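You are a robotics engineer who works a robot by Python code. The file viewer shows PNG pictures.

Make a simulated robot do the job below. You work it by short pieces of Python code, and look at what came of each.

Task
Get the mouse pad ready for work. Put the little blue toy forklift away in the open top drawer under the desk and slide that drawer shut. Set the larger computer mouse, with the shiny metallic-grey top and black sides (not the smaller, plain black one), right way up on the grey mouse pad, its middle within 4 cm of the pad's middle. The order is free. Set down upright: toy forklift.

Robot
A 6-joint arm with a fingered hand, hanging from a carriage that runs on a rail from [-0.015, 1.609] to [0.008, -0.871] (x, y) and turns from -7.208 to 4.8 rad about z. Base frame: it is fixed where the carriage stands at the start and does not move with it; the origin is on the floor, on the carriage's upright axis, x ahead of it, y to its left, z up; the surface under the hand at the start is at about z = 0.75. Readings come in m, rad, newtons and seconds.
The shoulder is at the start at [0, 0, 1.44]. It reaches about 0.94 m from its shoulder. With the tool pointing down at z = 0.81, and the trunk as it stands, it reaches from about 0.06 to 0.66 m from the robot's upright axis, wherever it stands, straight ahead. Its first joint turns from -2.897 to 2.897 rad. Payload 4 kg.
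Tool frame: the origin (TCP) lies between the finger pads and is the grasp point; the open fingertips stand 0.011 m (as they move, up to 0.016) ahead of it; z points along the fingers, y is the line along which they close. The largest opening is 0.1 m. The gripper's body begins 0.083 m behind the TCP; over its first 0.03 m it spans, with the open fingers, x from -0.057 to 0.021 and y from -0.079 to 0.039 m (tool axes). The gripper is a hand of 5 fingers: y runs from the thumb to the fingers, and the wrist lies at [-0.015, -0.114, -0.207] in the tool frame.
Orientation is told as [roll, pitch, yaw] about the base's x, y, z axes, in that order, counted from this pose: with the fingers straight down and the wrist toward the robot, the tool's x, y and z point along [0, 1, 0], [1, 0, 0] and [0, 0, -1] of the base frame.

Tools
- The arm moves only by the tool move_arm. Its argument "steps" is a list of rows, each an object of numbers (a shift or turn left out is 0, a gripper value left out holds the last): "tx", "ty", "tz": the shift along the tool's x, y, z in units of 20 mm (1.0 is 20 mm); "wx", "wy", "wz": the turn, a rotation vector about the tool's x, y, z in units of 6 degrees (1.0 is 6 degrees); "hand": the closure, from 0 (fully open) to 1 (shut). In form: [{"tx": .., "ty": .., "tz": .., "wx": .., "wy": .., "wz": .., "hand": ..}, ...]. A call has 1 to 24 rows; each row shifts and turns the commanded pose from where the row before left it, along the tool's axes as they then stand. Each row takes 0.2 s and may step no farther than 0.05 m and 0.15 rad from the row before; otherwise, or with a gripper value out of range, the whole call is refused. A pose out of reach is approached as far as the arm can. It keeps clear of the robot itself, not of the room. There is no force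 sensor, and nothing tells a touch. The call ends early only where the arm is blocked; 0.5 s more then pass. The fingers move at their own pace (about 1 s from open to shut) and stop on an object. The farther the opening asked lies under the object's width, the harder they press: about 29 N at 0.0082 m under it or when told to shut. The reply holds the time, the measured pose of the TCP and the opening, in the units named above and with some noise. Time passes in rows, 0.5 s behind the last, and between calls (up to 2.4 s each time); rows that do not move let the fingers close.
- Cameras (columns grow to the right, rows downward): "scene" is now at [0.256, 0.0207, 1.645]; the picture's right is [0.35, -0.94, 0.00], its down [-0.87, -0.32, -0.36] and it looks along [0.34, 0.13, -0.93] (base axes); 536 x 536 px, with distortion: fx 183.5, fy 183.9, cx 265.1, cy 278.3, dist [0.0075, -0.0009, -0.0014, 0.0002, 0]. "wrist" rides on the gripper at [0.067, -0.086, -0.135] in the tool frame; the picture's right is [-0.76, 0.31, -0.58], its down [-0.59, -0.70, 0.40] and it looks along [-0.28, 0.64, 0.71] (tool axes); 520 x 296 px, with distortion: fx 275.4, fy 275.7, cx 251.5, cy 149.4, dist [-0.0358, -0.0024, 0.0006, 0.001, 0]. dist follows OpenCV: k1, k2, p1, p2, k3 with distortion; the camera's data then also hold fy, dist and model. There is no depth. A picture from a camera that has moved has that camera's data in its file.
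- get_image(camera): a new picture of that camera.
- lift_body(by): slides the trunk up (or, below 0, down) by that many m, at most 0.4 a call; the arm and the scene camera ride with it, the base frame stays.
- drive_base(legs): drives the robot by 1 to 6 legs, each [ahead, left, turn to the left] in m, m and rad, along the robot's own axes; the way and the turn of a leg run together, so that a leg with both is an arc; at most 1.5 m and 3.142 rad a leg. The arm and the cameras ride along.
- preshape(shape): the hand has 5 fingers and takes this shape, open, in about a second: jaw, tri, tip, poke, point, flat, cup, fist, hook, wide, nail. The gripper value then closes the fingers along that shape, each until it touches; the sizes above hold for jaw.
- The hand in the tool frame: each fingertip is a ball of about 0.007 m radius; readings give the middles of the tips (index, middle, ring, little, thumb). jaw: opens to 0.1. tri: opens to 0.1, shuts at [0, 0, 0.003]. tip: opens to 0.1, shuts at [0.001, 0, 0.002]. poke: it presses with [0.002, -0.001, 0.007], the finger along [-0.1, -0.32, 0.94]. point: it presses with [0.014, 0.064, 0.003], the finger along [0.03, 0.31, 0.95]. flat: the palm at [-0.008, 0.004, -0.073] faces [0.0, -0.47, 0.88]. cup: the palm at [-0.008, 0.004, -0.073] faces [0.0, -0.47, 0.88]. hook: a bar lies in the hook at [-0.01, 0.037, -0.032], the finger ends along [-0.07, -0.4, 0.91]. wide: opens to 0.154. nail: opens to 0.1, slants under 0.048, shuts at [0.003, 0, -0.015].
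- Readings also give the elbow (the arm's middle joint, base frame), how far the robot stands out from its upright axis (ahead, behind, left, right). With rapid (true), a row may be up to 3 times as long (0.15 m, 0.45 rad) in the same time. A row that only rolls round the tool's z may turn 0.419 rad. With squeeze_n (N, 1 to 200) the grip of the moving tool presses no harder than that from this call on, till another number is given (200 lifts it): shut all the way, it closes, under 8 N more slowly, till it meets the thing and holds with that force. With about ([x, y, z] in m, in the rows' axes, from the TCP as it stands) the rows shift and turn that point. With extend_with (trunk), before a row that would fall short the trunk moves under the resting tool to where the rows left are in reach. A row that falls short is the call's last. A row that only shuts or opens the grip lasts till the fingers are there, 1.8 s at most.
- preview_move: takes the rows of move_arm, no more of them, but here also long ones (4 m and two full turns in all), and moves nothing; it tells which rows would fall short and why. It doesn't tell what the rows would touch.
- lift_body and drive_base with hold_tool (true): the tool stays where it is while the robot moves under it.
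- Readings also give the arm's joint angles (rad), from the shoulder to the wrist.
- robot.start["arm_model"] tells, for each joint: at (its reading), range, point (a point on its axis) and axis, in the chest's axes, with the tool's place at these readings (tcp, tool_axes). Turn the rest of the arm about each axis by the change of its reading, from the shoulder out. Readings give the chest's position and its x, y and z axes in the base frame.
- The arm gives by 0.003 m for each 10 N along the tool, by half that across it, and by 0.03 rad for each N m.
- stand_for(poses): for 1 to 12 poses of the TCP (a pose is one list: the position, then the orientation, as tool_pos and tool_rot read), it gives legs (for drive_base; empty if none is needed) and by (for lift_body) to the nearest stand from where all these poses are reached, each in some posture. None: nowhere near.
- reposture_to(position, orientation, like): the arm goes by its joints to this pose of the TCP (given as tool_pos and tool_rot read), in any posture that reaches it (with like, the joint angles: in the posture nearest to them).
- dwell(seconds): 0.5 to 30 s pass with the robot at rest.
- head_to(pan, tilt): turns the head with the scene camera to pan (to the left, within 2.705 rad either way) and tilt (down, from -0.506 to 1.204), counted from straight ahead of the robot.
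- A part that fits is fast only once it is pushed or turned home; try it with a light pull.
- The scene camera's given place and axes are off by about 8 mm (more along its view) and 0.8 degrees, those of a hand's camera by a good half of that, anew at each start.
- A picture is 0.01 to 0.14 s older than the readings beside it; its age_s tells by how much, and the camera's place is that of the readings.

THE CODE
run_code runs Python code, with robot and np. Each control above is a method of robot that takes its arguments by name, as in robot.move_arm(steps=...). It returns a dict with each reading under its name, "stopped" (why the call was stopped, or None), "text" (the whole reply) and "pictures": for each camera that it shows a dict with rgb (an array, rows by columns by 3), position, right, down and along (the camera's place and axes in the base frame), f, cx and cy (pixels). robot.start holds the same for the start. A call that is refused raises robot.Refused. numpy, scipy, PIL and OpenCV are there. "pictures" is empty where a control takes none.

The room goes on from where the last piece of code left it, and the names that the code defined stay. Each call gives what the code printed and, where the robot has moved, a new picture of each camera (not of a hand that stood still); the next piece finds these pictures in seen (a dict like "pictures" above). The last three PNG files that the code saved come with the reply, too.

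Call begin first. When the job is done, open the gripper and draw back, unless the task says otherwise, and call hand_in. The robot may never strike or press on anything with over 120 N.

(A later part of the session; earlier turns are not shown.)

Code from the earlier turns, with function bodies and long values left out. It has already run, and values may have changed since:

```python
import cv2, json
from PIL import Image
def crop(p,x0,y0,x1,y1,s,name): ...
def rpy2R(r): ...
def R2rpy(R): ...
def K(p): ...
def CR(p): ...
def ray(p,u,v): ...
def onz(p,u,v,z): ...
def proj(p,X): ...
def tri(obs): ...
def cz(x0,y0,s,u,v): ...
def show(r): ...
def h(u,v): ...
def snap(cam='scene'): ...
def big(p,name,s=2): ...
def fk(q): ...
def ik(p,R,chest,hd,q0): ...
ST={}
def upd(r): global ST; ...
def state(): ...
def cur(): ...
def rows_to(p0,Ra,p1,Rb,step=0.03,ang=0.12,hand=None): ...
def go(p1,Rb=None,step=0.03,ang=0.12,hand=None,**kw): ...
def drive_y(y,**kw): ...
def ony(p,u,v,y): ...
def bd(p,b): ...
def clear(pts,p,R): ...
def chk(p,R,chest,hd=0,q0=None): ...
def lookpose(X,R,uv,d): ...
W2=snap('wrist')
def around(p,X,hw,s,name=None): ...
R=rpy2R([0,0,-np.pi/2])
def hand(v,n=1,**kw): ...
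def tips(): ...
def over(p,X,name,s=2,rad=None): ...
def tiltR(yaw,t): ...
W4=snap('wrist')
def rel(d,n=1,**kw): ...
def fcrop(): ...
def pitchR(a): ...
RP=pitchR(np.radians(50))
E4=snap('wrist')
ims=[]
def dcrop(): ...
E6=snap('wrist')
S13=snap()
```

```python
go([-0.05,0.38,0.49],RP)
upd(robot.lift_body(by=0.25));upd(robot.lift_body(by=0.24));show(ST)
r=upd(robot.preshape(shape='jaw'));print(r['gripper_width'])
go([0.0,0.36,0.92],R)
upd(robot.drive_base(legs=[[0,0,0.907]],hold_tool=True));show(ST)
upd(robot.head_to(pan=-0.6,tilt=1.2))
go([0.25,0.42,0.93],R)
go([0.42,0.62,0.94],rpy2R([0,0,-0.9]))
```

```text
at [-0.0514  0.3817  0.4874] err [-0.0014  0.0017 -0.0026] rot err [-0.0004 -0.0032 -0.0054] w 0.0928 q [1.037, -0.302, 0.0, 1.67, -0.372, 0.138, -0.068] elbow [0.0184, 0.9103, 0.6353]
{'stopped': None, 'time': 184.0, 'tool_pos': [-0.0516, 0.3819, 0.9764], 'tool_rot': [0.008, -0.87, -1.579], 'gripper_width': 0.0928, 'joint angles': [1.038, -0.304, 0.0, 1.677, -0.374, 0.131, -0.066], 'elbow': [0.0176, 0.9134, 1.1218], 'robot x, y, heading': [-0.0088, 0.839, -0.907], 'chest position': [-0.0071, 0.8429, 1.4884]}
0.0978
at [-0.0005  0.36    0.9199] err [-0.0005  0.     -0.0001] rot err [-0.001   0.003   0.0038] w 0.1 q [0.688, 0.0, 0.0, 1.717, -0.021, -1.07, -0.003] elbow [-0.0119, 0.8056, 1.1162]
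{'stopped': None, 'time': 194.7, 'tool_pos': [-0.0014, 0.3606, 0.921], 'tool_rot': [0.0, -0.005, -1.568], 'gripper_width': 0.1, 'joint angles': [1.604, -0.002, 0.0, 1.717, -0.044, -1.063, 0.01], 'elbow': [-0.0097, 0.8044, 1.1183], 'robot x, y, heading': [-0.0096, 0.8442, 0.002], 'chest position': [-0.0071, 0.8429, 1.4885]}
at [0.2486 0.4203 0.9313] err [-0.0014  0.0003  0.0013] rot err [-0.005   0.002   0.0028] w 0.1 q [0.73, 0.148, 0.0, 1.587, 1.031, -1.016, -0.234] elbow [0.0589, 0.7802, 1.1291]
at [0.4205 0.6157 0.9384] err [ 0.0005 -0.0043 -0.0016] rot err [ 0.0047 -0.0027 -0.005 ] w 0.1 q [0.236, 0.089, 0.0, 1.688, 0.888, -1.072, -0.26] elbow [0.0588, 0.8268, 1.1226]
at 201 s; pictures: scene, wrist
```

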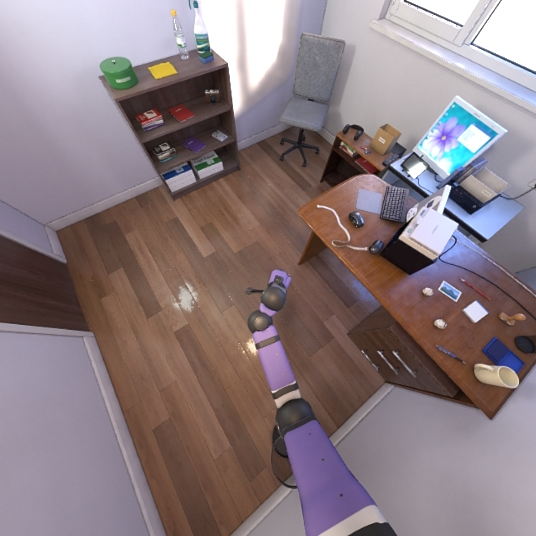

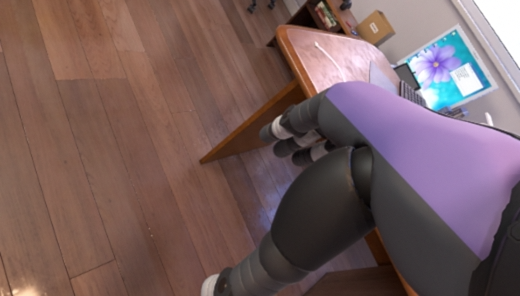

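```python
go([0.48,0.75,0.94],rpy2R([0,0,-0.9]))
drive_y(0.1);show(ST)
MS=np.array([0.525,-0.095,0.77])
Ms=[]
for yaw,uv,d in((-0.9,(160,150),0.27),(-1.6,(170,130),0.27),(-0.1,(150,170),0.27)):
    Rr=rpy2R([0,0,yaw]);p=lookpose(MS,Rr,uv,d);p[2]=max(p[2],0.86);chk(p,Rr,ST['chest position'])
```

```text
at [0.4829 0.7526 0.9425] err [0.0029 0.0026 0.0025] rot err [-0.0091  0.0017  0.005 ] w 0.1 q [-0.168, 0.25, 0.0, 1.501, 1.306, -0.988, -0.297] elbow [0.1166, 0.863, 1.1389]
{'stopped': None, 'time': 206.3, 'tool_pos': [0.4898, 0.0136, 0.9423], 'tool_rot': [-0.007, -0.006, -0.893], 'gripper_width': 0.1, 'joint angles': [-0.166, 0.248, 0.0, 1.501, 1.302, -0.988, -0.293], 'elbow': [0.1241, 0.1219, 1.1379], 'robot x, y, heading': [-0.0044, 0.1018, 0.004], 'chest position': [-0.0012, 0.1024, 1.4886]}
[ 0.4468 -0.0899  0.8675] q [ 0.16  0.09  0.    1.45  0.71 -0.9   0.04] e 0.0 {'printer': 0.061, 'lamp': 0.154, 'desk': 0.167, 'wall': 0.479, 'mug': 0.434, 'front': 0.566, 'cab': 0.449}
[ 0.4651 -0.0233  0.86  ] q [-0.14  0.48  0.    0.81  1.37 -0.92  0.47] e 0.0 {'printer': 0.101, 'lamp': 0.239, 'desk': 0.16, 'wall': 0.479, 'mug': 0.574, 'front': 0.64, 'cab': 0.545}
[ 0.4848 -0.1457  0.877 ] q [ 0.69  0.26  0.    1.25 -0.55 -0.88 -0.05] e 0.0 {'printer': 0.077, 'lamp': 0.102, 'desk': 0.177, 'wall': 0.479, 'mug': 0.471, 'front': 0.622, 'cab': 0.475}
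at 206 s; pictures: scene, wrist
```

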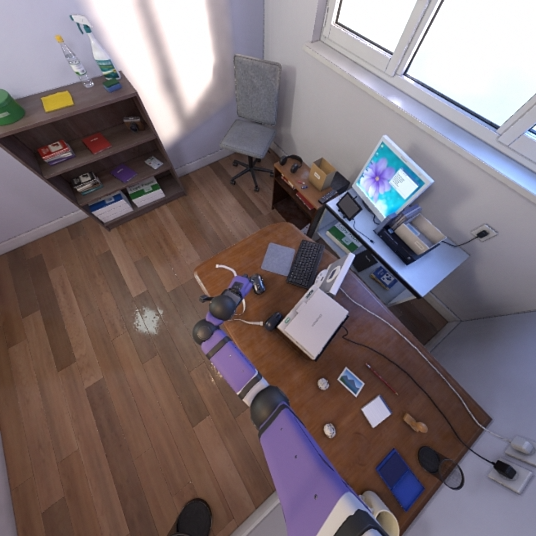

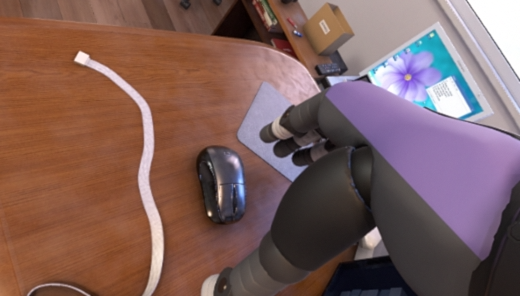

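```python
M0=snap('wrist')
for yaw,uv,d in((-1.6,(170,130),0.27),(-0.9,(160,150),0.27),(-0.1,(150,170),0.27)):
    Rr=rpy2R([0,0,yaw]);p=lookpose(MS,Rr,uv,d);p[2]=max(p[2],0.87);go(p,Rr);Ms.append(snap('wrist'))
mc=[around(M,MS,80,5,n) for M,n in zip(Ms,('a.png','b.png','c.png'))]
```

```text
at [ 0.4631 -0.0233  0.8701] err [-0.002   0.      0.0001] rot err [-0.0021 -0.0039 -0.003 ] w 0.1 q [-0.148, 0.471, 0.0, 0.862, 1.429, -0.927, 0.403] elbow [0.2001, 0.1314, 1.173]
at [ 0.4481 -0.0909  0.8692] err [ 0.0013 -0.001  -0.0008] rot err [0.0059 0.0022 0.003 ] w 0.1 q [0.168, 0.094, 0.0, 1.45, 0.707, -0.909, 0.03] elbow [0.0707, 0.0911, 1.1208]
at [ 0.4833 -0.1442  0.8771] err [-0.0015  0.0015  0.0001] rot err [-0.0031 -0.0007  0.001 ] w 0.1 q [0.684, 0.255, 0.0, 1.262, -0.545, -0.878, -0.049] elbow [0.1002, 0.0195, 1.1389]
a.png 83 56 5
b.png 80 71 5
c.png 73 90 5
at 212 s; pictures: scene, wrist, a.png, b.png, c.png
```

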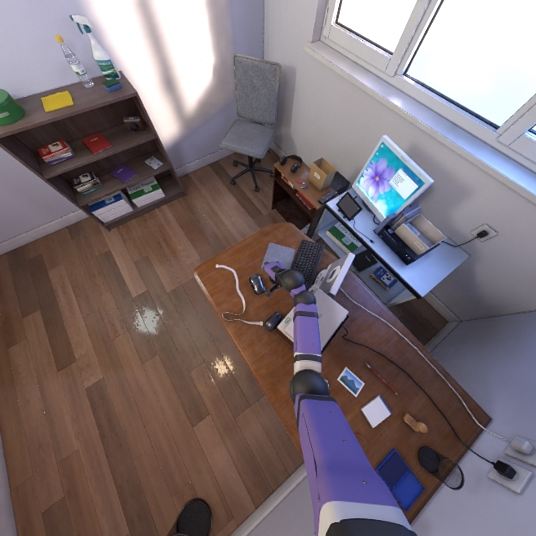

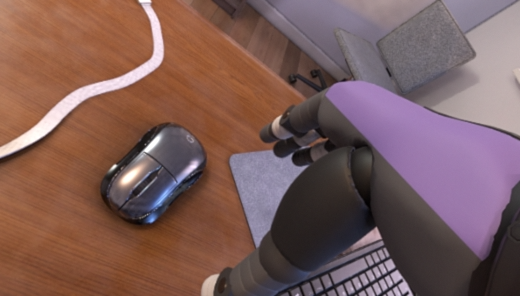

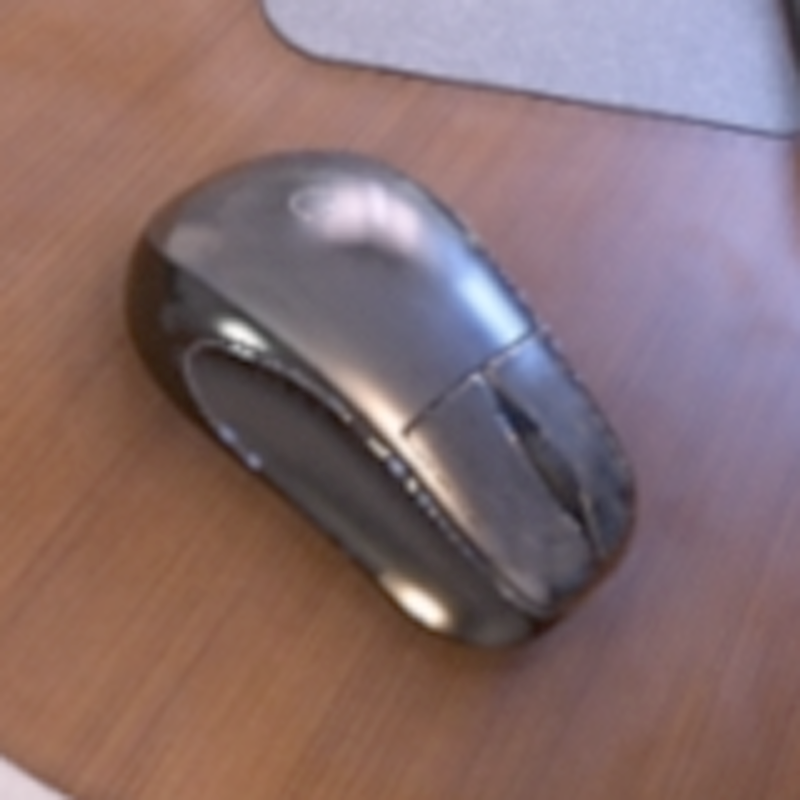

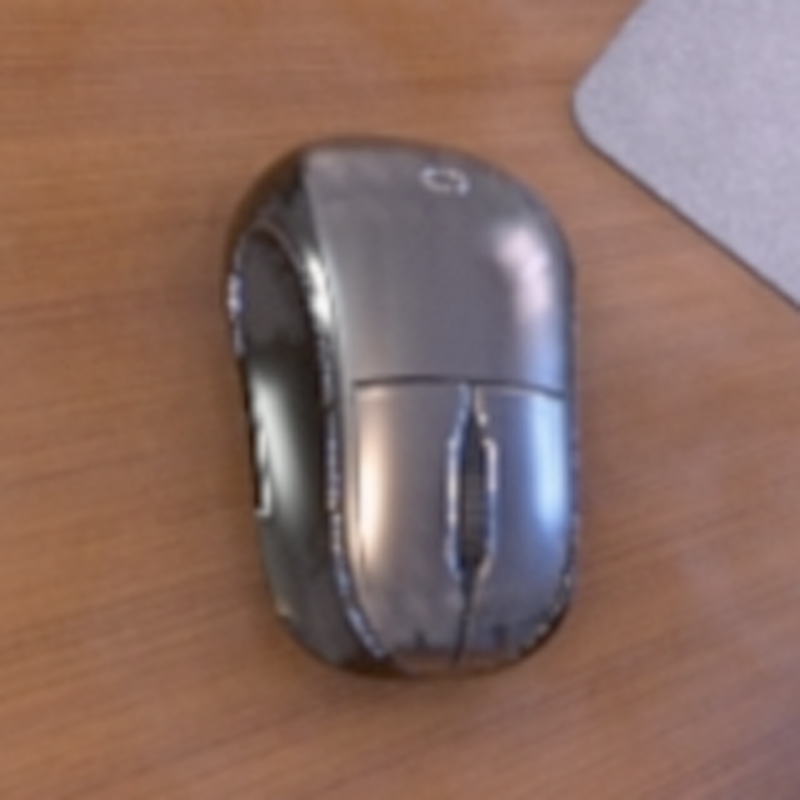

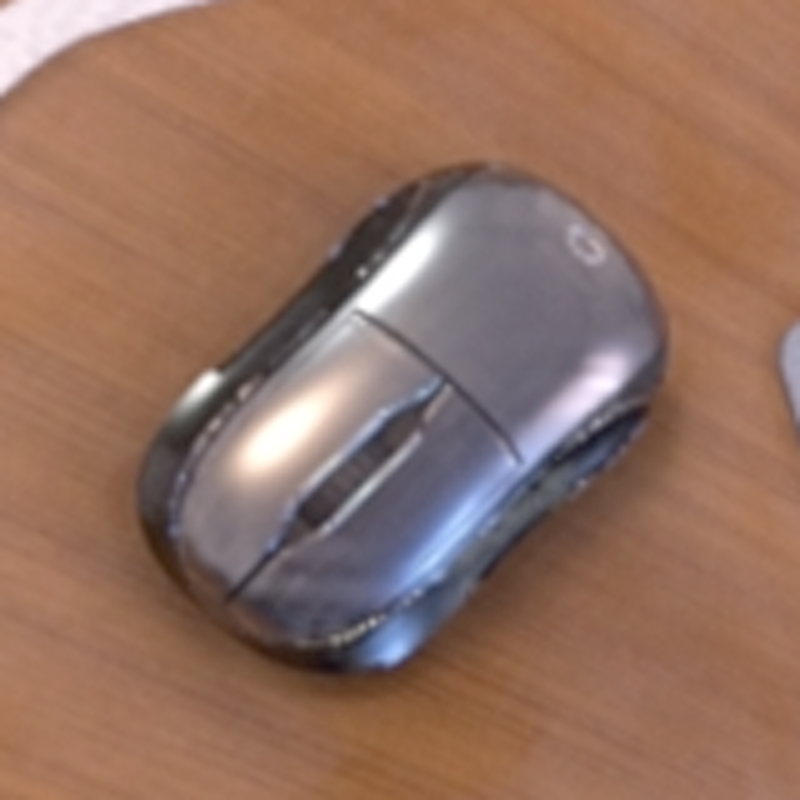

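```python
G=dict(logo=((315,203),(444,182),(585,245)),T=((480,372),(470,383),(446,378)),seamL=((405,436),(352,385),(355,311)),nose=((601,563),(458,662),(228,603)),wheel=((550,465),(471,500),(352,472)))
GP={}
for n,a in G.items():
    X,e=tri([(W,*cz(*c,*uv)) for W,c,uv in zip(Ms,mc,a)]);GP[n]=X;print(n,X,e)
print('seamR',tri([(Ms[1],*cz(*mc[1],565,400)),(Ms[2],*cz(*mc[2],522,465))]))
def ortho(p,x0,x1,y0,y1,z,res=0.0005):
    xs=np.arange(x1,x0,-res);ys=np.arange(y1,y0,-res)
    X,Y=np.meshgrid(xs,ys,indexing='ij');uv=proj(p,np.c_[X.ravel(),Y.ravel(),np.full(X.size,z)]).reshape(*X.shape,2).astype(np.float32)
    im=cv2.remap(p['rgb'],uv[...,0],uv[...,1],cv2.INTER_CUBIC);im=(255*(im/255.)**0.7).astype(np.uint8)
    for x in np.arange(np.ceil(x0*50)/50,x1,0.02):
        v=int(round((x1-x)/res));cv2.line(im,(0,v),(12,v),(0,255,0),1);cv2.putText(im,'%.2f'%x,(13,v+4),0,0.35,(255,255,0),1)
    for y in np.arange(np.ceil(y0*50)/50,y1,0.02):
        u=int(round((y1-y)/res));cv2.line(im,(u,0),(u,12),(0,255,0),1);cv2.putText(im,'%.2f'%y,(u-16,22),0,0.3,(255,255,0),1)
    return im
Image.fromarray(np.hstack([ortho(M,0.44,0.62,-0.18,-0.01,0.765,0.0004) for M in Ms])).save('a.png')
Image.fromarray(ortho(W2,0.44,0.74,-0.44,-0.12,0.7535,0.0004)).save('b.png')
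```

```text
logo [ 0.5598 -0.1068  0.7924] [array([ 0.3, -1.7]), array([-0.5, -0.7]), array([-1.6,  1.1])]
T [ 0.5191 -0.0953  0.7949] [array([ 0.4, -2. ]), array([-0.9, -0.6]), array([-1.9,  1.2])]
seamL [ 0.5238 -0.0769  0.7916] [array([ 0.1, -1.9]), array([-0.4, -0.4]), array([-2. ,  0.9])]
nose [ 0.4768 -0.0853  0.7756] [array([0.3, 0.9]), array([-0. , -1.5]), array([-0.1,  0.7])]
wheel [ 0.4991 -0.0898  0.7906] [array([ 0. , -1.8]), array([-0.6,  0.3]), array([-1.5,  0.6])]
seamR (array([ 0.5135, -0.1144,  0.7929]), [array([ 0.3, -1.2]), array([-1.1,  0.8])])
at 212 s; pictures: a.png, b.png
```

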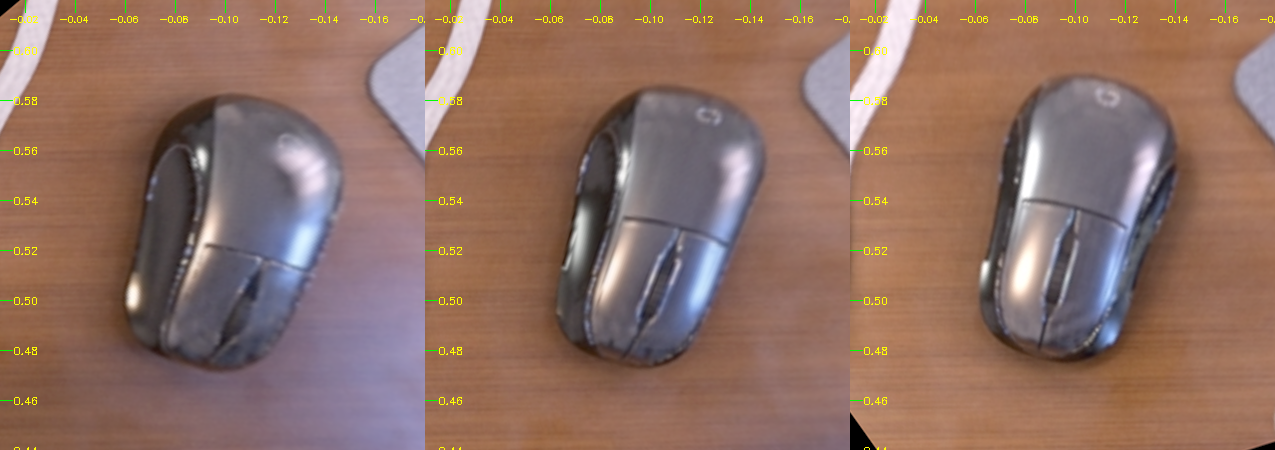

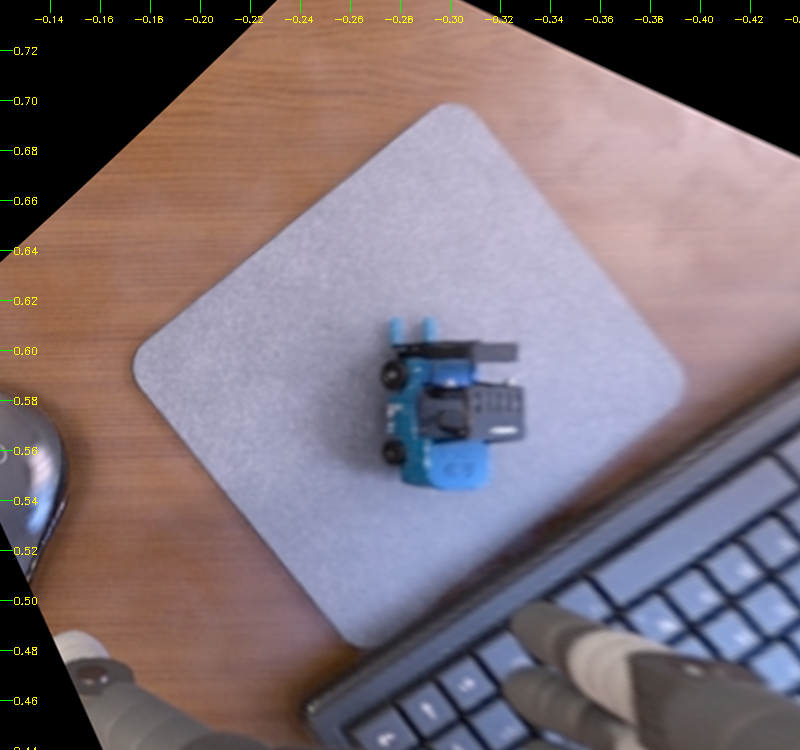

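```python
def orth0(p,x0,x1,y0,y1,z,res=0.001):
    X,Y=np.meshgrid(np.arange(x1,x0,-res),np.arange(y1,y0,-res),indexing='ij');uv=proj(p,np.c_[X.ravel(),Y.ravel(),np.full(X.size,z)]).reshape(*X.shape,2).astype(np.float32)
    g=cv2.remap(p['rgb'][...,2].astype(np.float32),uv[...,0],uv[...,1],cv2.INTER_LINEAR);return g
def ncc(a,b): a=a-a.mean();b=b-b.mean();return float((a*b).sum()/np.sqrt((a*a).sum()*(b*b).sum()))
for A,B,reg in((Ms[0],Ms[2],(0.58,0.62,-0.2,-0.155)),(Ms[1],Ms[2],(0.58,0.62,-0.2,-0.155)),(M0,Ms[2],(0.54,0.68,-0.045,0.01)),(W2,W4,(0.64,0.72,-0.34,-0.26))):
    zs=np.arange(0.735,0.77,0.001);s=[ncc(orth0(A,*reg,z),orth0(B,*reg,z)) for z in zs];print(zs[np.argmax(s)],max(s))
RM=rpy2R([0,0,-np.pi/2-0.253]);RD=rpy2R([0,0,-1.4])
for by in(0.15,0.1,0.05,0):
  for cz_ in(1.40,1.36):
    print(by,cz_)
    for p,Rr in(([0.53,-0.099,0.766],RM),([0.53,-0.099,0.82],RM)): chk(p,Rr,[0,by,cz_],q0=[0,0.8,0,0.6,1,-0.8,0.7])
print('place')
for by in(0,-0.1):
  for cz_ in(1.36,1.33):
    for p,Rr in(([0.588,-0.28,0.77],RD),([0.588,-0.28,0.82],RD)): chk(p,Rr,[0,by,cz_],q0=[0,0.8,0,0.6,1,-0.8,0.7])
```

```text
0.761 0.9457329511642456
0.764 0.9826214909553528
0.754 0.9926275610923767
0.753 0.9195098876953125
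0.15 1.4
[ 0.53  -0.099  0.766] q [ 0.15  0.86  0.    0.09  0.87 -0.73  0.99] e 0.021 {'printer': 0.137, 'lamp': 0.215, 'desk': 0.066, 'wall': 0.48, 'mug': 0.584, 'front': 0.704, 'cab': 0.577}
[ 0.53  -0.099  0.82 ] q [ 0.13  0.96  0.    0.04  1.   -0.79  0.88] e 0.004 {'printer': 0.17, 'lamp': 0.215, 'desk': 0.12, 'wall': 0.48, 'mug': 0.584, 'front': 0.735, 'cab': 0.599}
0.15 1.36
[ 0.53  -0.099  0.766] q [ 0.13  0.93  0.    0.06  0.97 -0.77  0.91] e 0.008 {'printer': 0.142, 'lamp': 0.215, 'desk': 0.066, 'wall': 0.48, 'mug': 0.551, 'front': 0.694, 'cab': 0.577}
[ 0.53  -0.099  0.82 ] q [ 0.11  0.88  0.    0.35  1.27 -0.9   0.56] e 0.0 {'printer': 0.155, 'lamp': 0.215, 'desk': 0.12, 'wall': 0.48, 'mug': 0.551, 'front': 0.677, 'cab': 0.581}
0.1 1.4
[ 0.53  -0.099  0.766] q [ 0.05  0.87  0.    0.07  0.91 -0.77  1.05] e 0.017 {'printer': 0.134, 'lamp': 0.215, 'desk': 0.066, 'wall': 0.48, 'mug': 0.583, 'front': 0.71, 'cab': 0.577}
[ 0.53  -0.099  0.82 ] q [ 0.03  0.96  0.    0.03  1.06 -0.83  0.92] e 0.001 {'printer': 0.17, 'lamp': 0.215, 'desk': 0.12, 'wall': 0.48, 'mug': 0.584, 'front': 0.742, 'cab': 0.599}
0.1 1.36
[ 0.53  -0.099  0.766] q [ 0.04  0.94  0.    0.03  1.02 -0.82  0.96] e 0.005 {'printer': 0.139, 'lamp': 0.215, 'desk': 0.066, 'wall': 0.48, 'mug': 0.55, 'front': 0.704, 'cab': 0.577}
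[ 0.53  -0.099  0.82 ] q [ 0.01  0.86  0.    0.39  1.37 -0.93  0.54] e 0.0 {'printer': 0.143, 'lamp': 0.215, 'desk': 0.12, 'wall': 0.48, 'mug': 0.55, 'front': 0.676, 'cab': 0.572}
0.05 1.4
[ 0.53  -0.099  0.766] q [-0.04  0.87  0.    0.05  0.95 -0.81  1.11] e 0.016 {'printer': 0.13, 'lamp': 0.215, 'desk': 0.066, 'wall': 0.48, 'mug': 0.584, 'front': 0.713, 'cab': 0.577}
[ 0.53  -0.099  0.82 ] q [-0.07  0.95  0.    0.03  1.11 -0.88  0.96] e 0.0 {'printer': 0.17, 'lamp': 0.215, 'desk': 0.12, 'wall': 0.48, 'mug': 0.584, 'front': 0.745, 'cab': 0.599}
0.05 1.36
[ 0.53  -0.099  0.766] q [-0.06  0.93  0.    0.03  1.06 -0.86  1.01] e 0.004 {'printer': 0.132, 'lamp': 0.215, 'desk': 0.066, 'wall': 0.48, 'mug': 0.55, 'front': 0.71, 'cab': 0.577}
[ 0.53  -0.099  0.82 ] q [-0.08  0.86  0.    0.38  1.44 -0.96  0.57] e 0.0 {'printer': 0.136, 'lamp': 0.215, 'desk': 0.12, 'wall': 0.48, 'mug': 0.55, 'front': 0.684, 'cab': 0.573}
0 1.4
[ 0.53  -0.099  0.766] q [-0.14  0.88  0.    0.03  0.97 -0.86  1.18] e 0.016 {'printer': 0.124, 'lamp': 0.215, 'desk': 0.066, 'wall': 0.48, 'mug': 0.584, 'front': 0.713, 'cab': 0.577}
[ 0.53  -0.099  0.82 ] q [-0.16  0.95  0.    0.03  1.15 -0.92  1.01] e 0.001 {'printer': 0.163, 'lamp': 0.215, 'desk': 0.12, 'wall': 0.48, 'mug': 0.584, 'front': 0.745, 'cab': 0.599}
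0 1.36
[ 0.53  -0.099  0.766] q [-0.15  0.93  0.    0.03  1.1  -0.91  1.05] e 0.005 {'printer': 0.125, 'lamp': 0.215, 'desk': 0.066, 'wall': 0.48, 'mug': 0.55, 'front': 0.711, 'cab': 0.577}
[ 0.53  -0.099  0.82 ] q [-0.17  0.89  0.    0.31  1.47 -0.99  0.64] e 0.0 {'printer': 0.135, 'lamp': 0.215, 'desk': 0.12, 'wall': 0.48, 'mug': 0.55, 'front': 0.7, 'cab': 0.581}
place
[ 0.588 -0.28   0.77 ] q [ 0.21  0.91  0.    0.15  0.73 -0.61  0.62] e 0.008 {'printer': 0.115, 'lamp': 0.17, 'desk': 0.07, 'wall': 0.48, 'mug': 0.55, 'front': 0.757, 'cab': 0.588}
[ 0.588 -0.28   0.82 ] q [ 0.19  0.83  0.    0.49  0.95 -0.8   0.35] e 0.0 {'printer': 0.111, 'lamp': 0.178, 'desk': 0.12, 'wall': 0.48, 'mug': 0.55, 'front': 0.731, 'cab': 0.559}
[ 0.588 -0.28   0.77 ] q [ 0.2   0.88  0.    0.32  0.85 -0.73  0.47] e 0.0 {'printer': 0.092, 'lamp': 0.169, 'desk': 0.07, 'wall': 0.48, 'mug': 0.526, 'front': 0.723, 'cab': 0.551}
[ 0.588 -0.28   0.82 ] q [ 0.18  0.81  0.    0.62  1.07 -0.87  0.19] e 0.0 {'printer': 0.082, 'lamp': 0.178, 'desk': 0.12, 'wall': 0.48, 'mug': 0.526, 'front': 0.702, 'cab': 0.528}
[ 0.588 -0.28   0.77 ] q [ 0.02  0.88  0.    0.19  0.89 -0.7   0.66] e 0.0 {'printer': 0.11, 'lamp': 0.157, 'desk': 0.07, 'wall': 0.48, 'mug': 0.558, 'front': 0.775, 'cab': 0.581}
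[ 0.588 -0.28   0.82 ] q [-0.    0.77  0.    0.6   1.16 -0.87  0.31] e 0.0 {'printer': 0.096, 'lamp': 0.161, 'desk': 0.12, 'wall': 0.48, 'mug': 0.556, 'front': 0.739, 'cab': 0.54}
[ 0.588 -0.28   0.77 ] q [ 0.    0.79  0.    0.5   1.07 -0.83  0.42] e 0.0 {'printer': 0.067, 'lamp': 0.142, 'desk': 0.07, 'wall': 0.48, 'mug': 0.534, 'front': 0.723, 'cab': 0.521}
[ 0.588 -0.28   0.82 ] q [-0.01  0.77  0.    0.7   1.28 -0.9   0.16] e 0.0 {'printer': 0.071, 'lamp': 0.151, 'desk': 0.12, 'wall': 0.48, 'mug': 0.534, 'front': 0.718, 'cab': 0.517}
at 212 s; pictures: none, as the robot has not moved
```

```python
go([0.49,-0.10,0.86],rpy2R([0,0,-1.0]))
upd(robot.lift_body(by=-0.06,hold_tool=True))
go([0.495,-0.07,0.85],RM);N1=snap('wrist')
go([0.527,-0.098,0.83],RM);N2=snap('wrist')
upd(robot.lift_body(by=-0.07,hold_tool=True));show(ST)
go([0.527,-0.098,0.81],RM,step=0.01);N3=snap('wrist')
nc=[around(M,MS,90,5,n) for M,n in zip((N1,N3),('a.png','b.png'))]
Image.fromarray(np.hstack([ortho(M,0.44,0.62,-0.18,-0.01,0.755,0.0004) for M in (N1,N2,N3)])).save('c.png')
```

```text
at [ 0.4919 -0.0998  0.8601] err [0.0019 0.0002 0.0001] rot err [-0.0028  0.0006 -0.003 ] w 0.1 q [0.14, 0.255, 0.0, 1.204, 0.766, -0.848, 0.124] elbow [0.1282, 0.0856, 1.1396]
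at [ 0.4935 -0.0695  0.8507] err [-0.0015  0.0005  0.0007] rot err [-0.001  -0.0039 -0.0022] w 0.1 q [-0.038, 0.71, 0.0, 0.552, 1.438, -0.949, 0.529] elbow [0.2707, 0.1123, 1.1714]
at [ 0.5199 -0.0943  0.8348] err [-0.0071  0.0037  0.0048] rot err [-0.001  -0.0039 -0.0022] w 0.1 q [0.026, 0.92, 0.0, 0.059, 1.051, -0.831, 0.944] elbow [0.3164, 0.0938, 1.2357]
{'stopped': None, 'time': 219.7, 'tool_pos': [0.5221, -0.0929, 0.8351], 'tool_rot': [0.002, -0.001, -1.825], 'gripper_width': 0.1, 'joint angles': [0.007, 0.817, 0.0, 0.466, 1.422, -0.941, 0.489], 'elbow': [0.2911, 0.1014, 1.1566], 'robot x, y, heading': [-0.0044, 0.1015, 0.004], 'chest position': [-0.0002, 0.1012, 1.3789]}
at [ 0.5274 -0.0974  0.8092] err [ 0.0004  0.0006 -0.0008] rot err [ 0.0034  0.0053 -0.0002] w 0.1 q [0.023, 0.878, 0.0, 0.253, 1.222, -0.902, 0.721] elbow [0.3092, 0.0944, 1.1682]
a.png 79 97 5
b.png 131 116 5
at 221 s; pictures: scene, wrist, a.png, b.png, c.png
```

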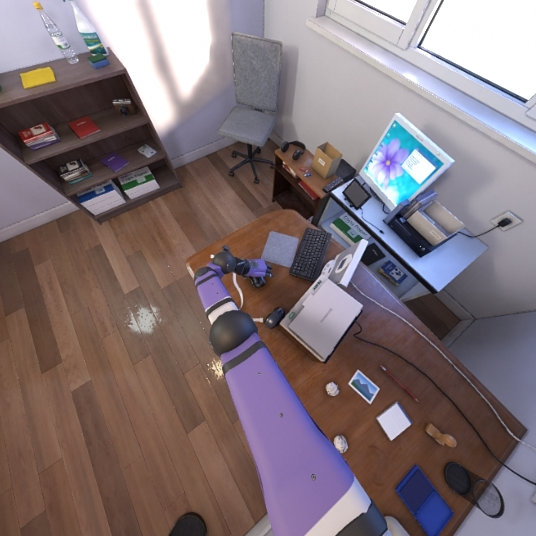

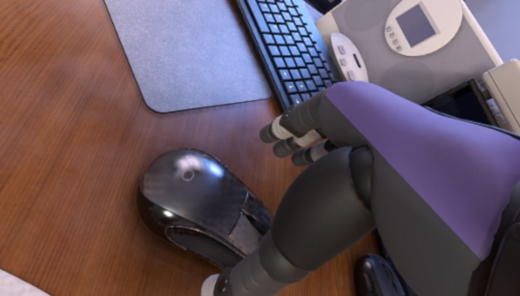

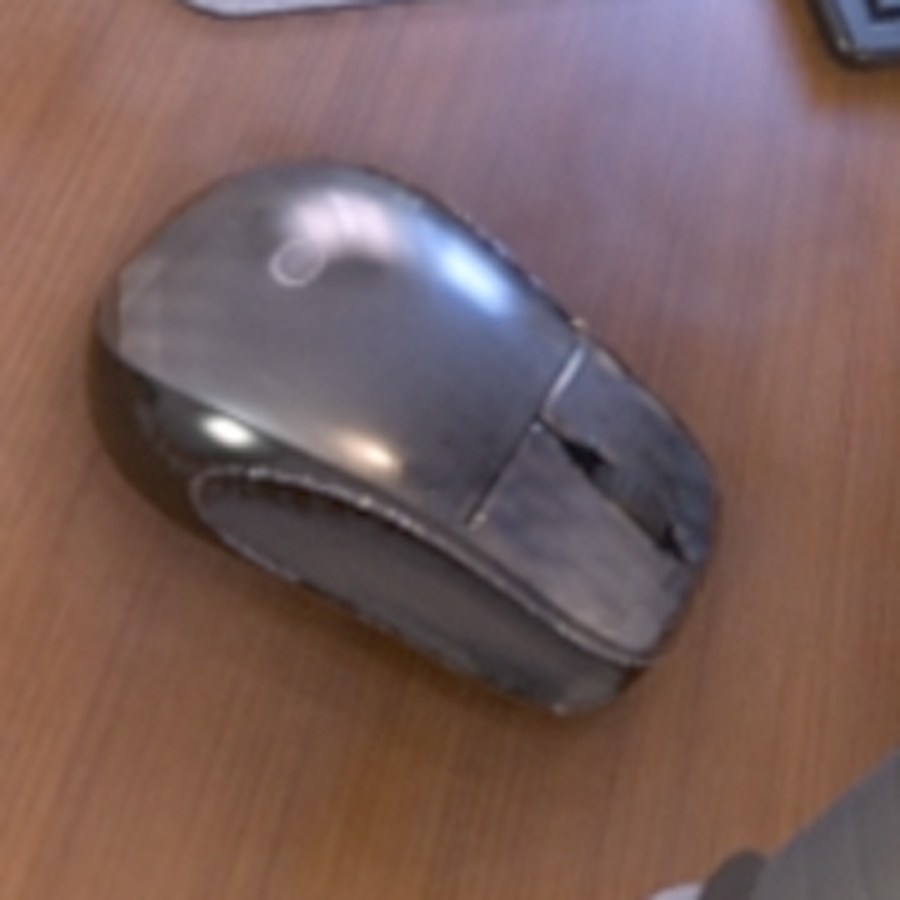

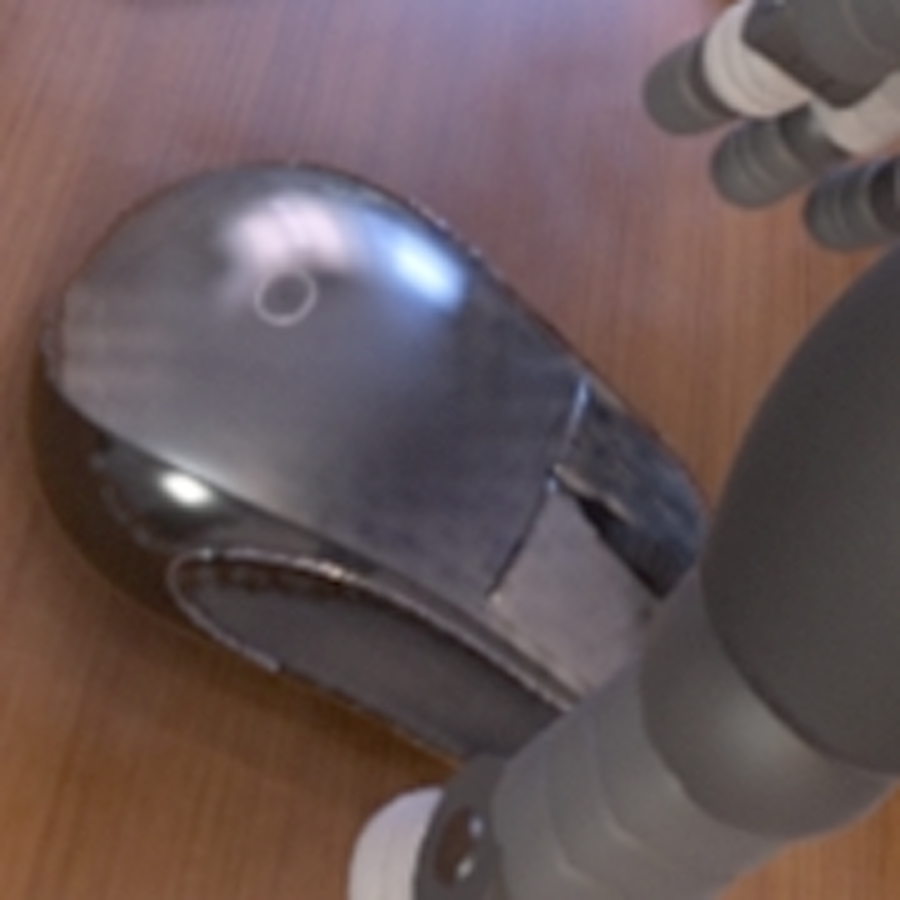

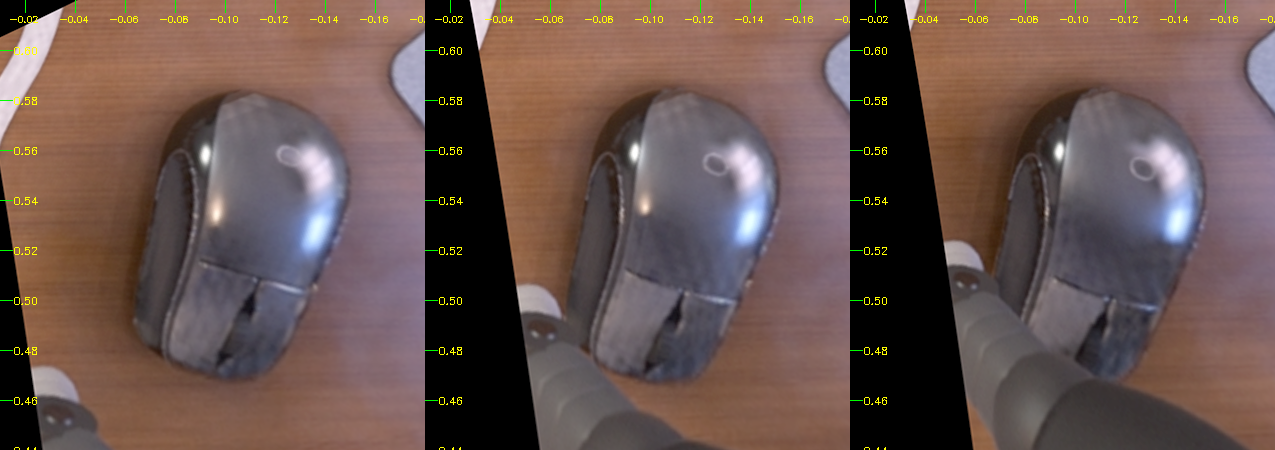

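```python
for n,a,m in (('logo',((299,264),(286,298)),(315,203)),('T',((538,424),(552,477)),(480,372)),('seamL',((467,525),(489,598)),(405,436))):
    o=[(W,*cz(*c,*uv)) for W,c,uv in zip((N1,N3),nc,a)]
    print(n,tri(o)[0],tri(o+[(Ms[0],*cz(*mc[0],*m))]),onz(*o[1],0.784),onz(*o[1],0.788))
upd(robot.lift_body(by=-0.045,hold_tool=True));show(ST)
chk([0.53,-0.10,0.765],RM,ST['chest position'])
```

```text
logo [ 0.5594 -0.1153  0.7754] (array([ 0.5605, -0.1129,  0.7809]), [array([ 0.2, -1.8]), array([0.4, 1.1]), array([-0.6,  0.6])]) [ 0.562 -0.112  0.784] [ 0.5633 -0.11    0.788 ]
T [ 0.5152 -0.1025  0.7785] (array([ 0.5177, -0.1004,  0.7839]), [array([ 0., -2.]), array([0.4, 1.3]), array([-0.4,  0.7])]) [ 0.5181 -0.1012  0.784 ] [ 0.5205 -0.0995  0.788 ]
seamL [ 0.5215 -0.0833  0.7762] (array([ 0.5224, -0.0827,  0.7788]), [array([ 0.9, -2.1]), array([-0.5,  1.9]), array([-0.4,  0.4])]) [ 0.5252 -0.0824  0.784 ] [ 0.5274 -0.0811  0.788 ]
{'stopped': None, 'time': 222.3, 'tool_pos': [0.5253, -0.0982, 0.8083], 'tool_rot': [-0.003, 0.005, -1.824], 'gripper_width': 0.1, 'joint angles': [0.017, 0.841, 0.0, 0.469, 1.454, -0.946, 0.436], 'elbow': [0.3047, 0.0974, 1.1219], 'robot x, y, heading': [-0.0044, 0.1015, 0.004], 'chest position': [-0.0019, 0.1016, 1.3381]}
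[ 0.53  -0.1    0.765] q [ 0.03  0.97  0.    0.03  1.07 -0.84  0.9 ] e 0.0 {'printer': 0.137, 'lamp': 0.214, 'desk': 0.065, 'wall': 0.478, 'mug': 0.531, 'front': 0.693, 'cab': 0.576}
at 222 s; pictures: scene, wrist
```

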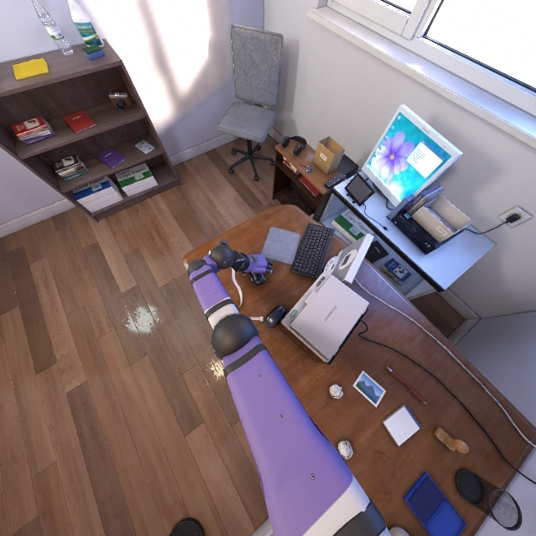

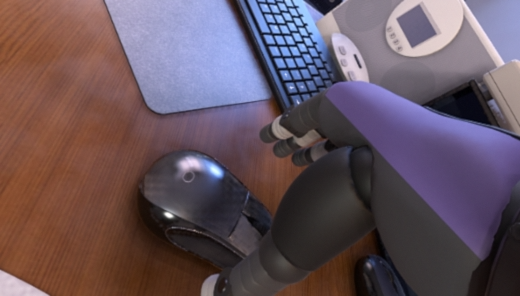

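```python
go([0.531,-0.103,0.79],RM,step=0.008)
upd(robot.lift_body(by=-0.03,hold_tool=True));show(ST)
go([0.532,-0.103,0.768],RM,step=0.006)
hand(0.25,squeeze_n=14);print(tips())
N4=snap('wrist');over(N4,tips(),'a.png',2)
```

```text
at [ 0.5308 -0.1037  0.7905] err [-0.0002 -0.0007  0.0005] rot err [-0.001  -0.0039 -0.0002] w 0.1 q [0.03, 0.876, 0.0, 0.33, 1.302, -0.916, 0.613] elbow [0.3109, 0.0912, 1.1298]
{'stopped': None, 'time': 224.6, 'tool_pos': [0.5316, -0.102, 0.7911], 'tool_rot': [0.004, 0.0, -1.824], 'gripper_width': 0.1, 'joint angles': [0.024, 0.866, 0.0, 0.459, 1.463, -0.941, 0.421], 'elbow': [0.305, 0.0953, 1.098], 'robot x, y, heading': [-0.0044, 0.1015, 0.004], 'chest position': [-0.0002, 0.1009, 1.3099]}
at [ 0.5324 -0.1046  0.7679] err [ 0.0004 -0.0016 -0.0001] rot err [0.0046 0.0019 0.0028] w 0.1 q [0.031, 0.888, 0.0, 0.325, 1.316, -0.923, 0.592] elbow [0.3094, 0.0912, 1.103]
w 0.0767 [[0.0057, 0.0442, 0.0028], [-0.0115, 0.0459, 0.0039], [-0.0265, 0.0451, 0.0003], [-0.0427, 0.0458, -0.0163], [-0.0002, -0.0469, 0.0033]] None
[[ 0.5268 -0.1487  0.7649]
 [ 0.5097 -0.1461  0.7639]
 [ 0.4954 -0.1416  0.7675]
 [ 0.4795 -0.1384  0.7841]
 [ 0.5436 -0.059   0.7648]]
at 227 s; pictures: scene, wrist, a.png
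```

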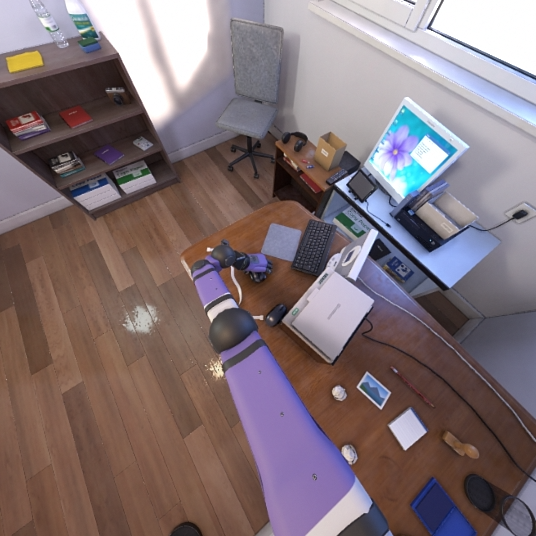

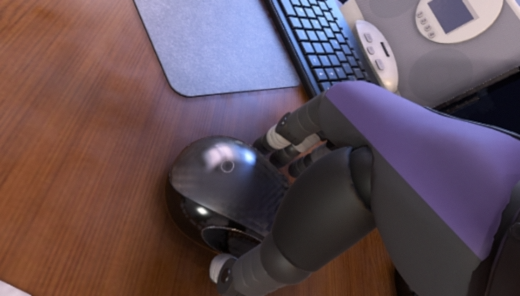

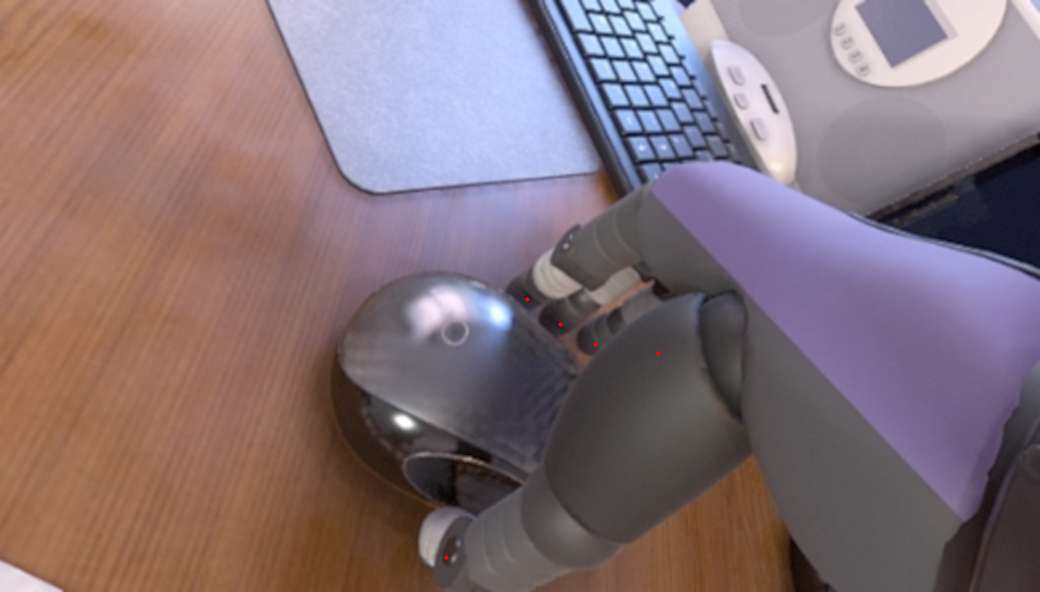

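```python
rel([0,0.001,-0.002])
hand(0.36);hand(0.6,squeeze_n=14)
upd(robot.dwell(seconds=0.5));print(ST['tool_pos'],ST['gripper_width']);print(tips());GZ=ST['tool_pos'][2]
N5=snap('wrist');big(N5,'a.png')
rel([0,0,0.02],n=5)
N6=snap('wrist');big(N6,'b.png')
```

```text
[0.5318, -0.103, 0.7652] [-0.003, 0.004, -1.823] 0.0766 None
w 0.061 [[0.0061, 0.0395, 0.0046], [-0.0111, 0.0384, 0.0044], [-0.0262, 0.0337, -0.0004], [-0.043, 0.0339, -0.0127], [-0.0001, -0.0375, 0.0025]] None
w 0.0572 [[0.0063, 0.0375, 0.0045], [-0.011, 0.0366, 0.0041], [-0.0287, 0.0329, -0.0002], [-0.0425, 0.0326, -0.012], [-0.0001, -0.0375, 0.0025]] None
[0.5338, -0.1049, 0.7653] 0.0566
[[ 0.5306 -0.1428  0.7606]
 [ 0.5141 -0.1376  0.761 ]
 [ 0.4978 -0.1297  0.7654]
 [ 0.4846 -0.126   0.7772]
 [ 0.5424 -0.0686  0.7621]]
[0.5329, -0.1027, 0.7833] [-0.003, 0.004, -1.821] 0.0423 None
at 232 s; pictures: scene, wrist, a.png, b.png
```

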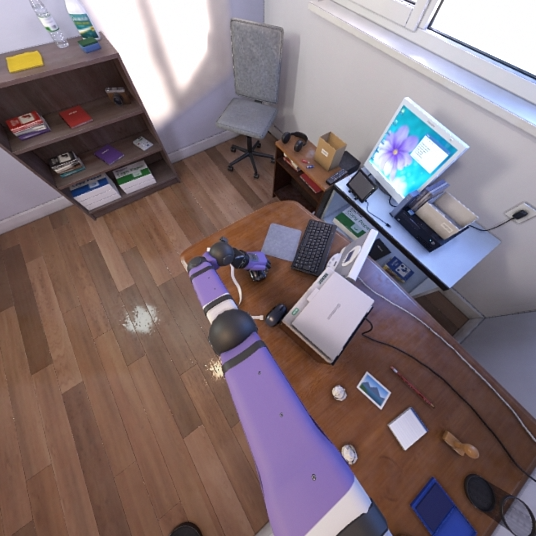

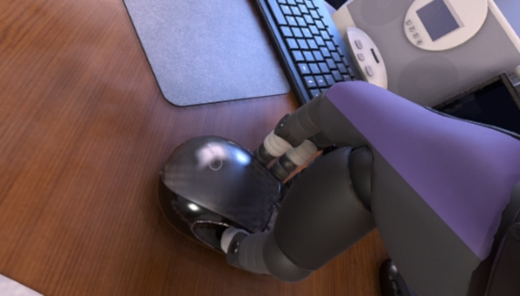

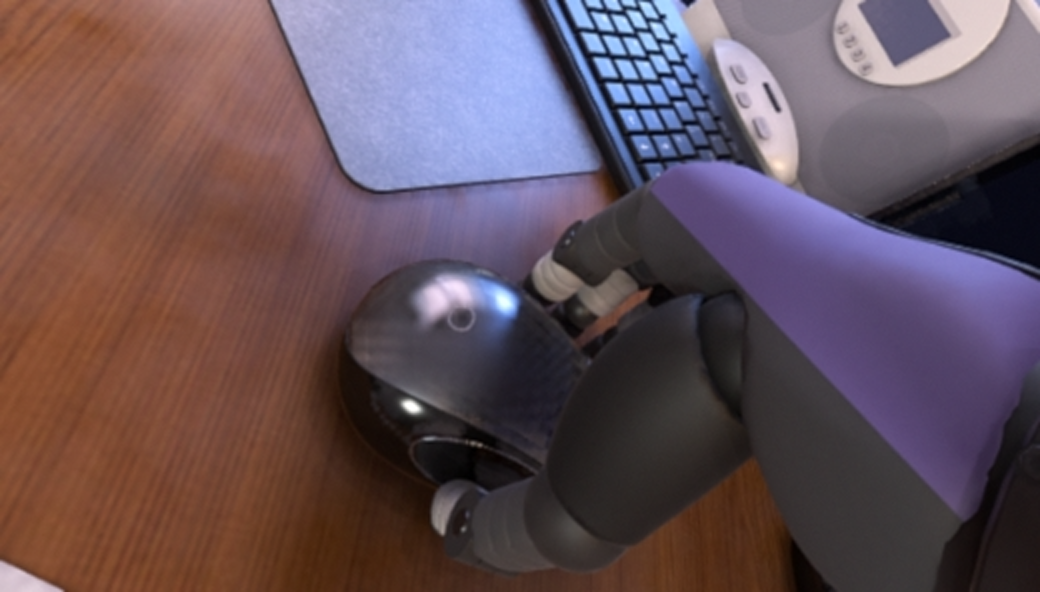

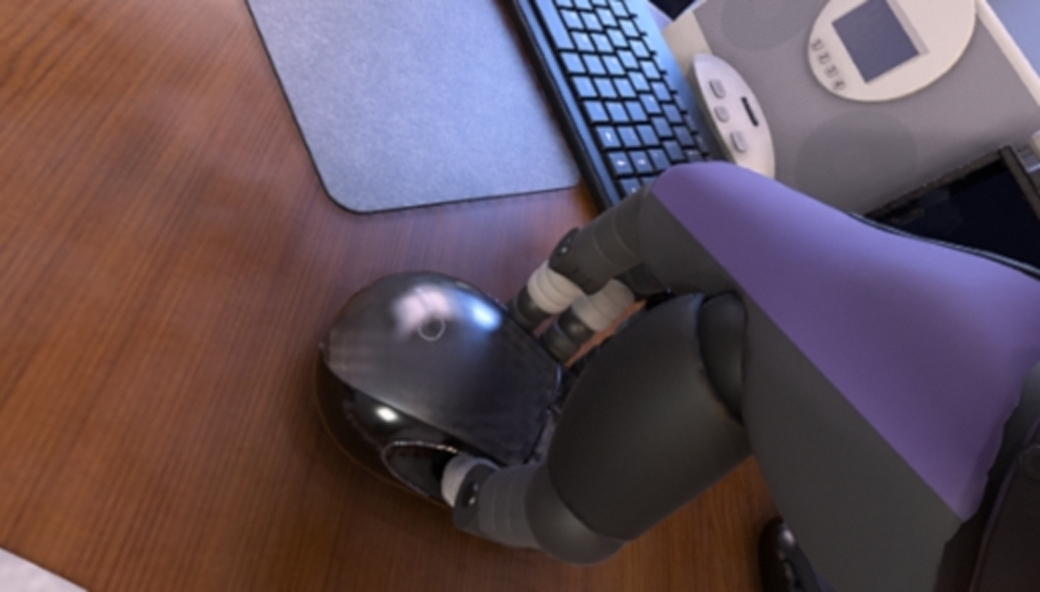

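```python
print(ST['fingertips']);print(tips())
print('logo',onz(N4,*h(455,333),0.784),onz(N5,*h(460,318),0.784),onz(N6,*h(432,328),0.784))
hand(0.1)
N7=snap('wrist')
around(N7,MS+[0.01,-0.005,0],80,6,'a.png')
around(N5,MS+[0.01,-0.005,0],80,6,'b.png')
around(M0,MS,55,8,'c.png')
```

```text
[[0.006, 0.0292, 0.0042], [-0.0103, 0.0269, 0.0024], [-0.0282, 0.027, 0.0], [-0.0422, 0.0256, -0.0121], [0.0004, -0.0284, 0.0025]]
[[ 0.5315 -0.1325  0.779 ]
 [ 0.5163 -0.1262  0.7808]
 [ 0.4989 -0.1219  0.7833]
 [ 0.4857 -0.1171  0.7954]
 [ 0.5403 -0.0753  0.7809]]
logo [ 0.5621 -0.1113  0.784 ] [ 0.5605 -0.1167  0.784 ] [ 0.5604 -0.1178  0.784 ]
w 0.081 [[0.0053, 0.0506, 0.0002], [-0.011, 0.0518, 0.0029], [-0.0284, 0.0526, 0.0005], [-0.0432, 0.0506, -0.0192], [-0.0002, -0.0533, 0.0033]] None
a.png 153 130 6
b.png 169 127 6
c.png 168 132 8
at 237 s; pictures: scene, wrist, a.png, b.png, c.png
```

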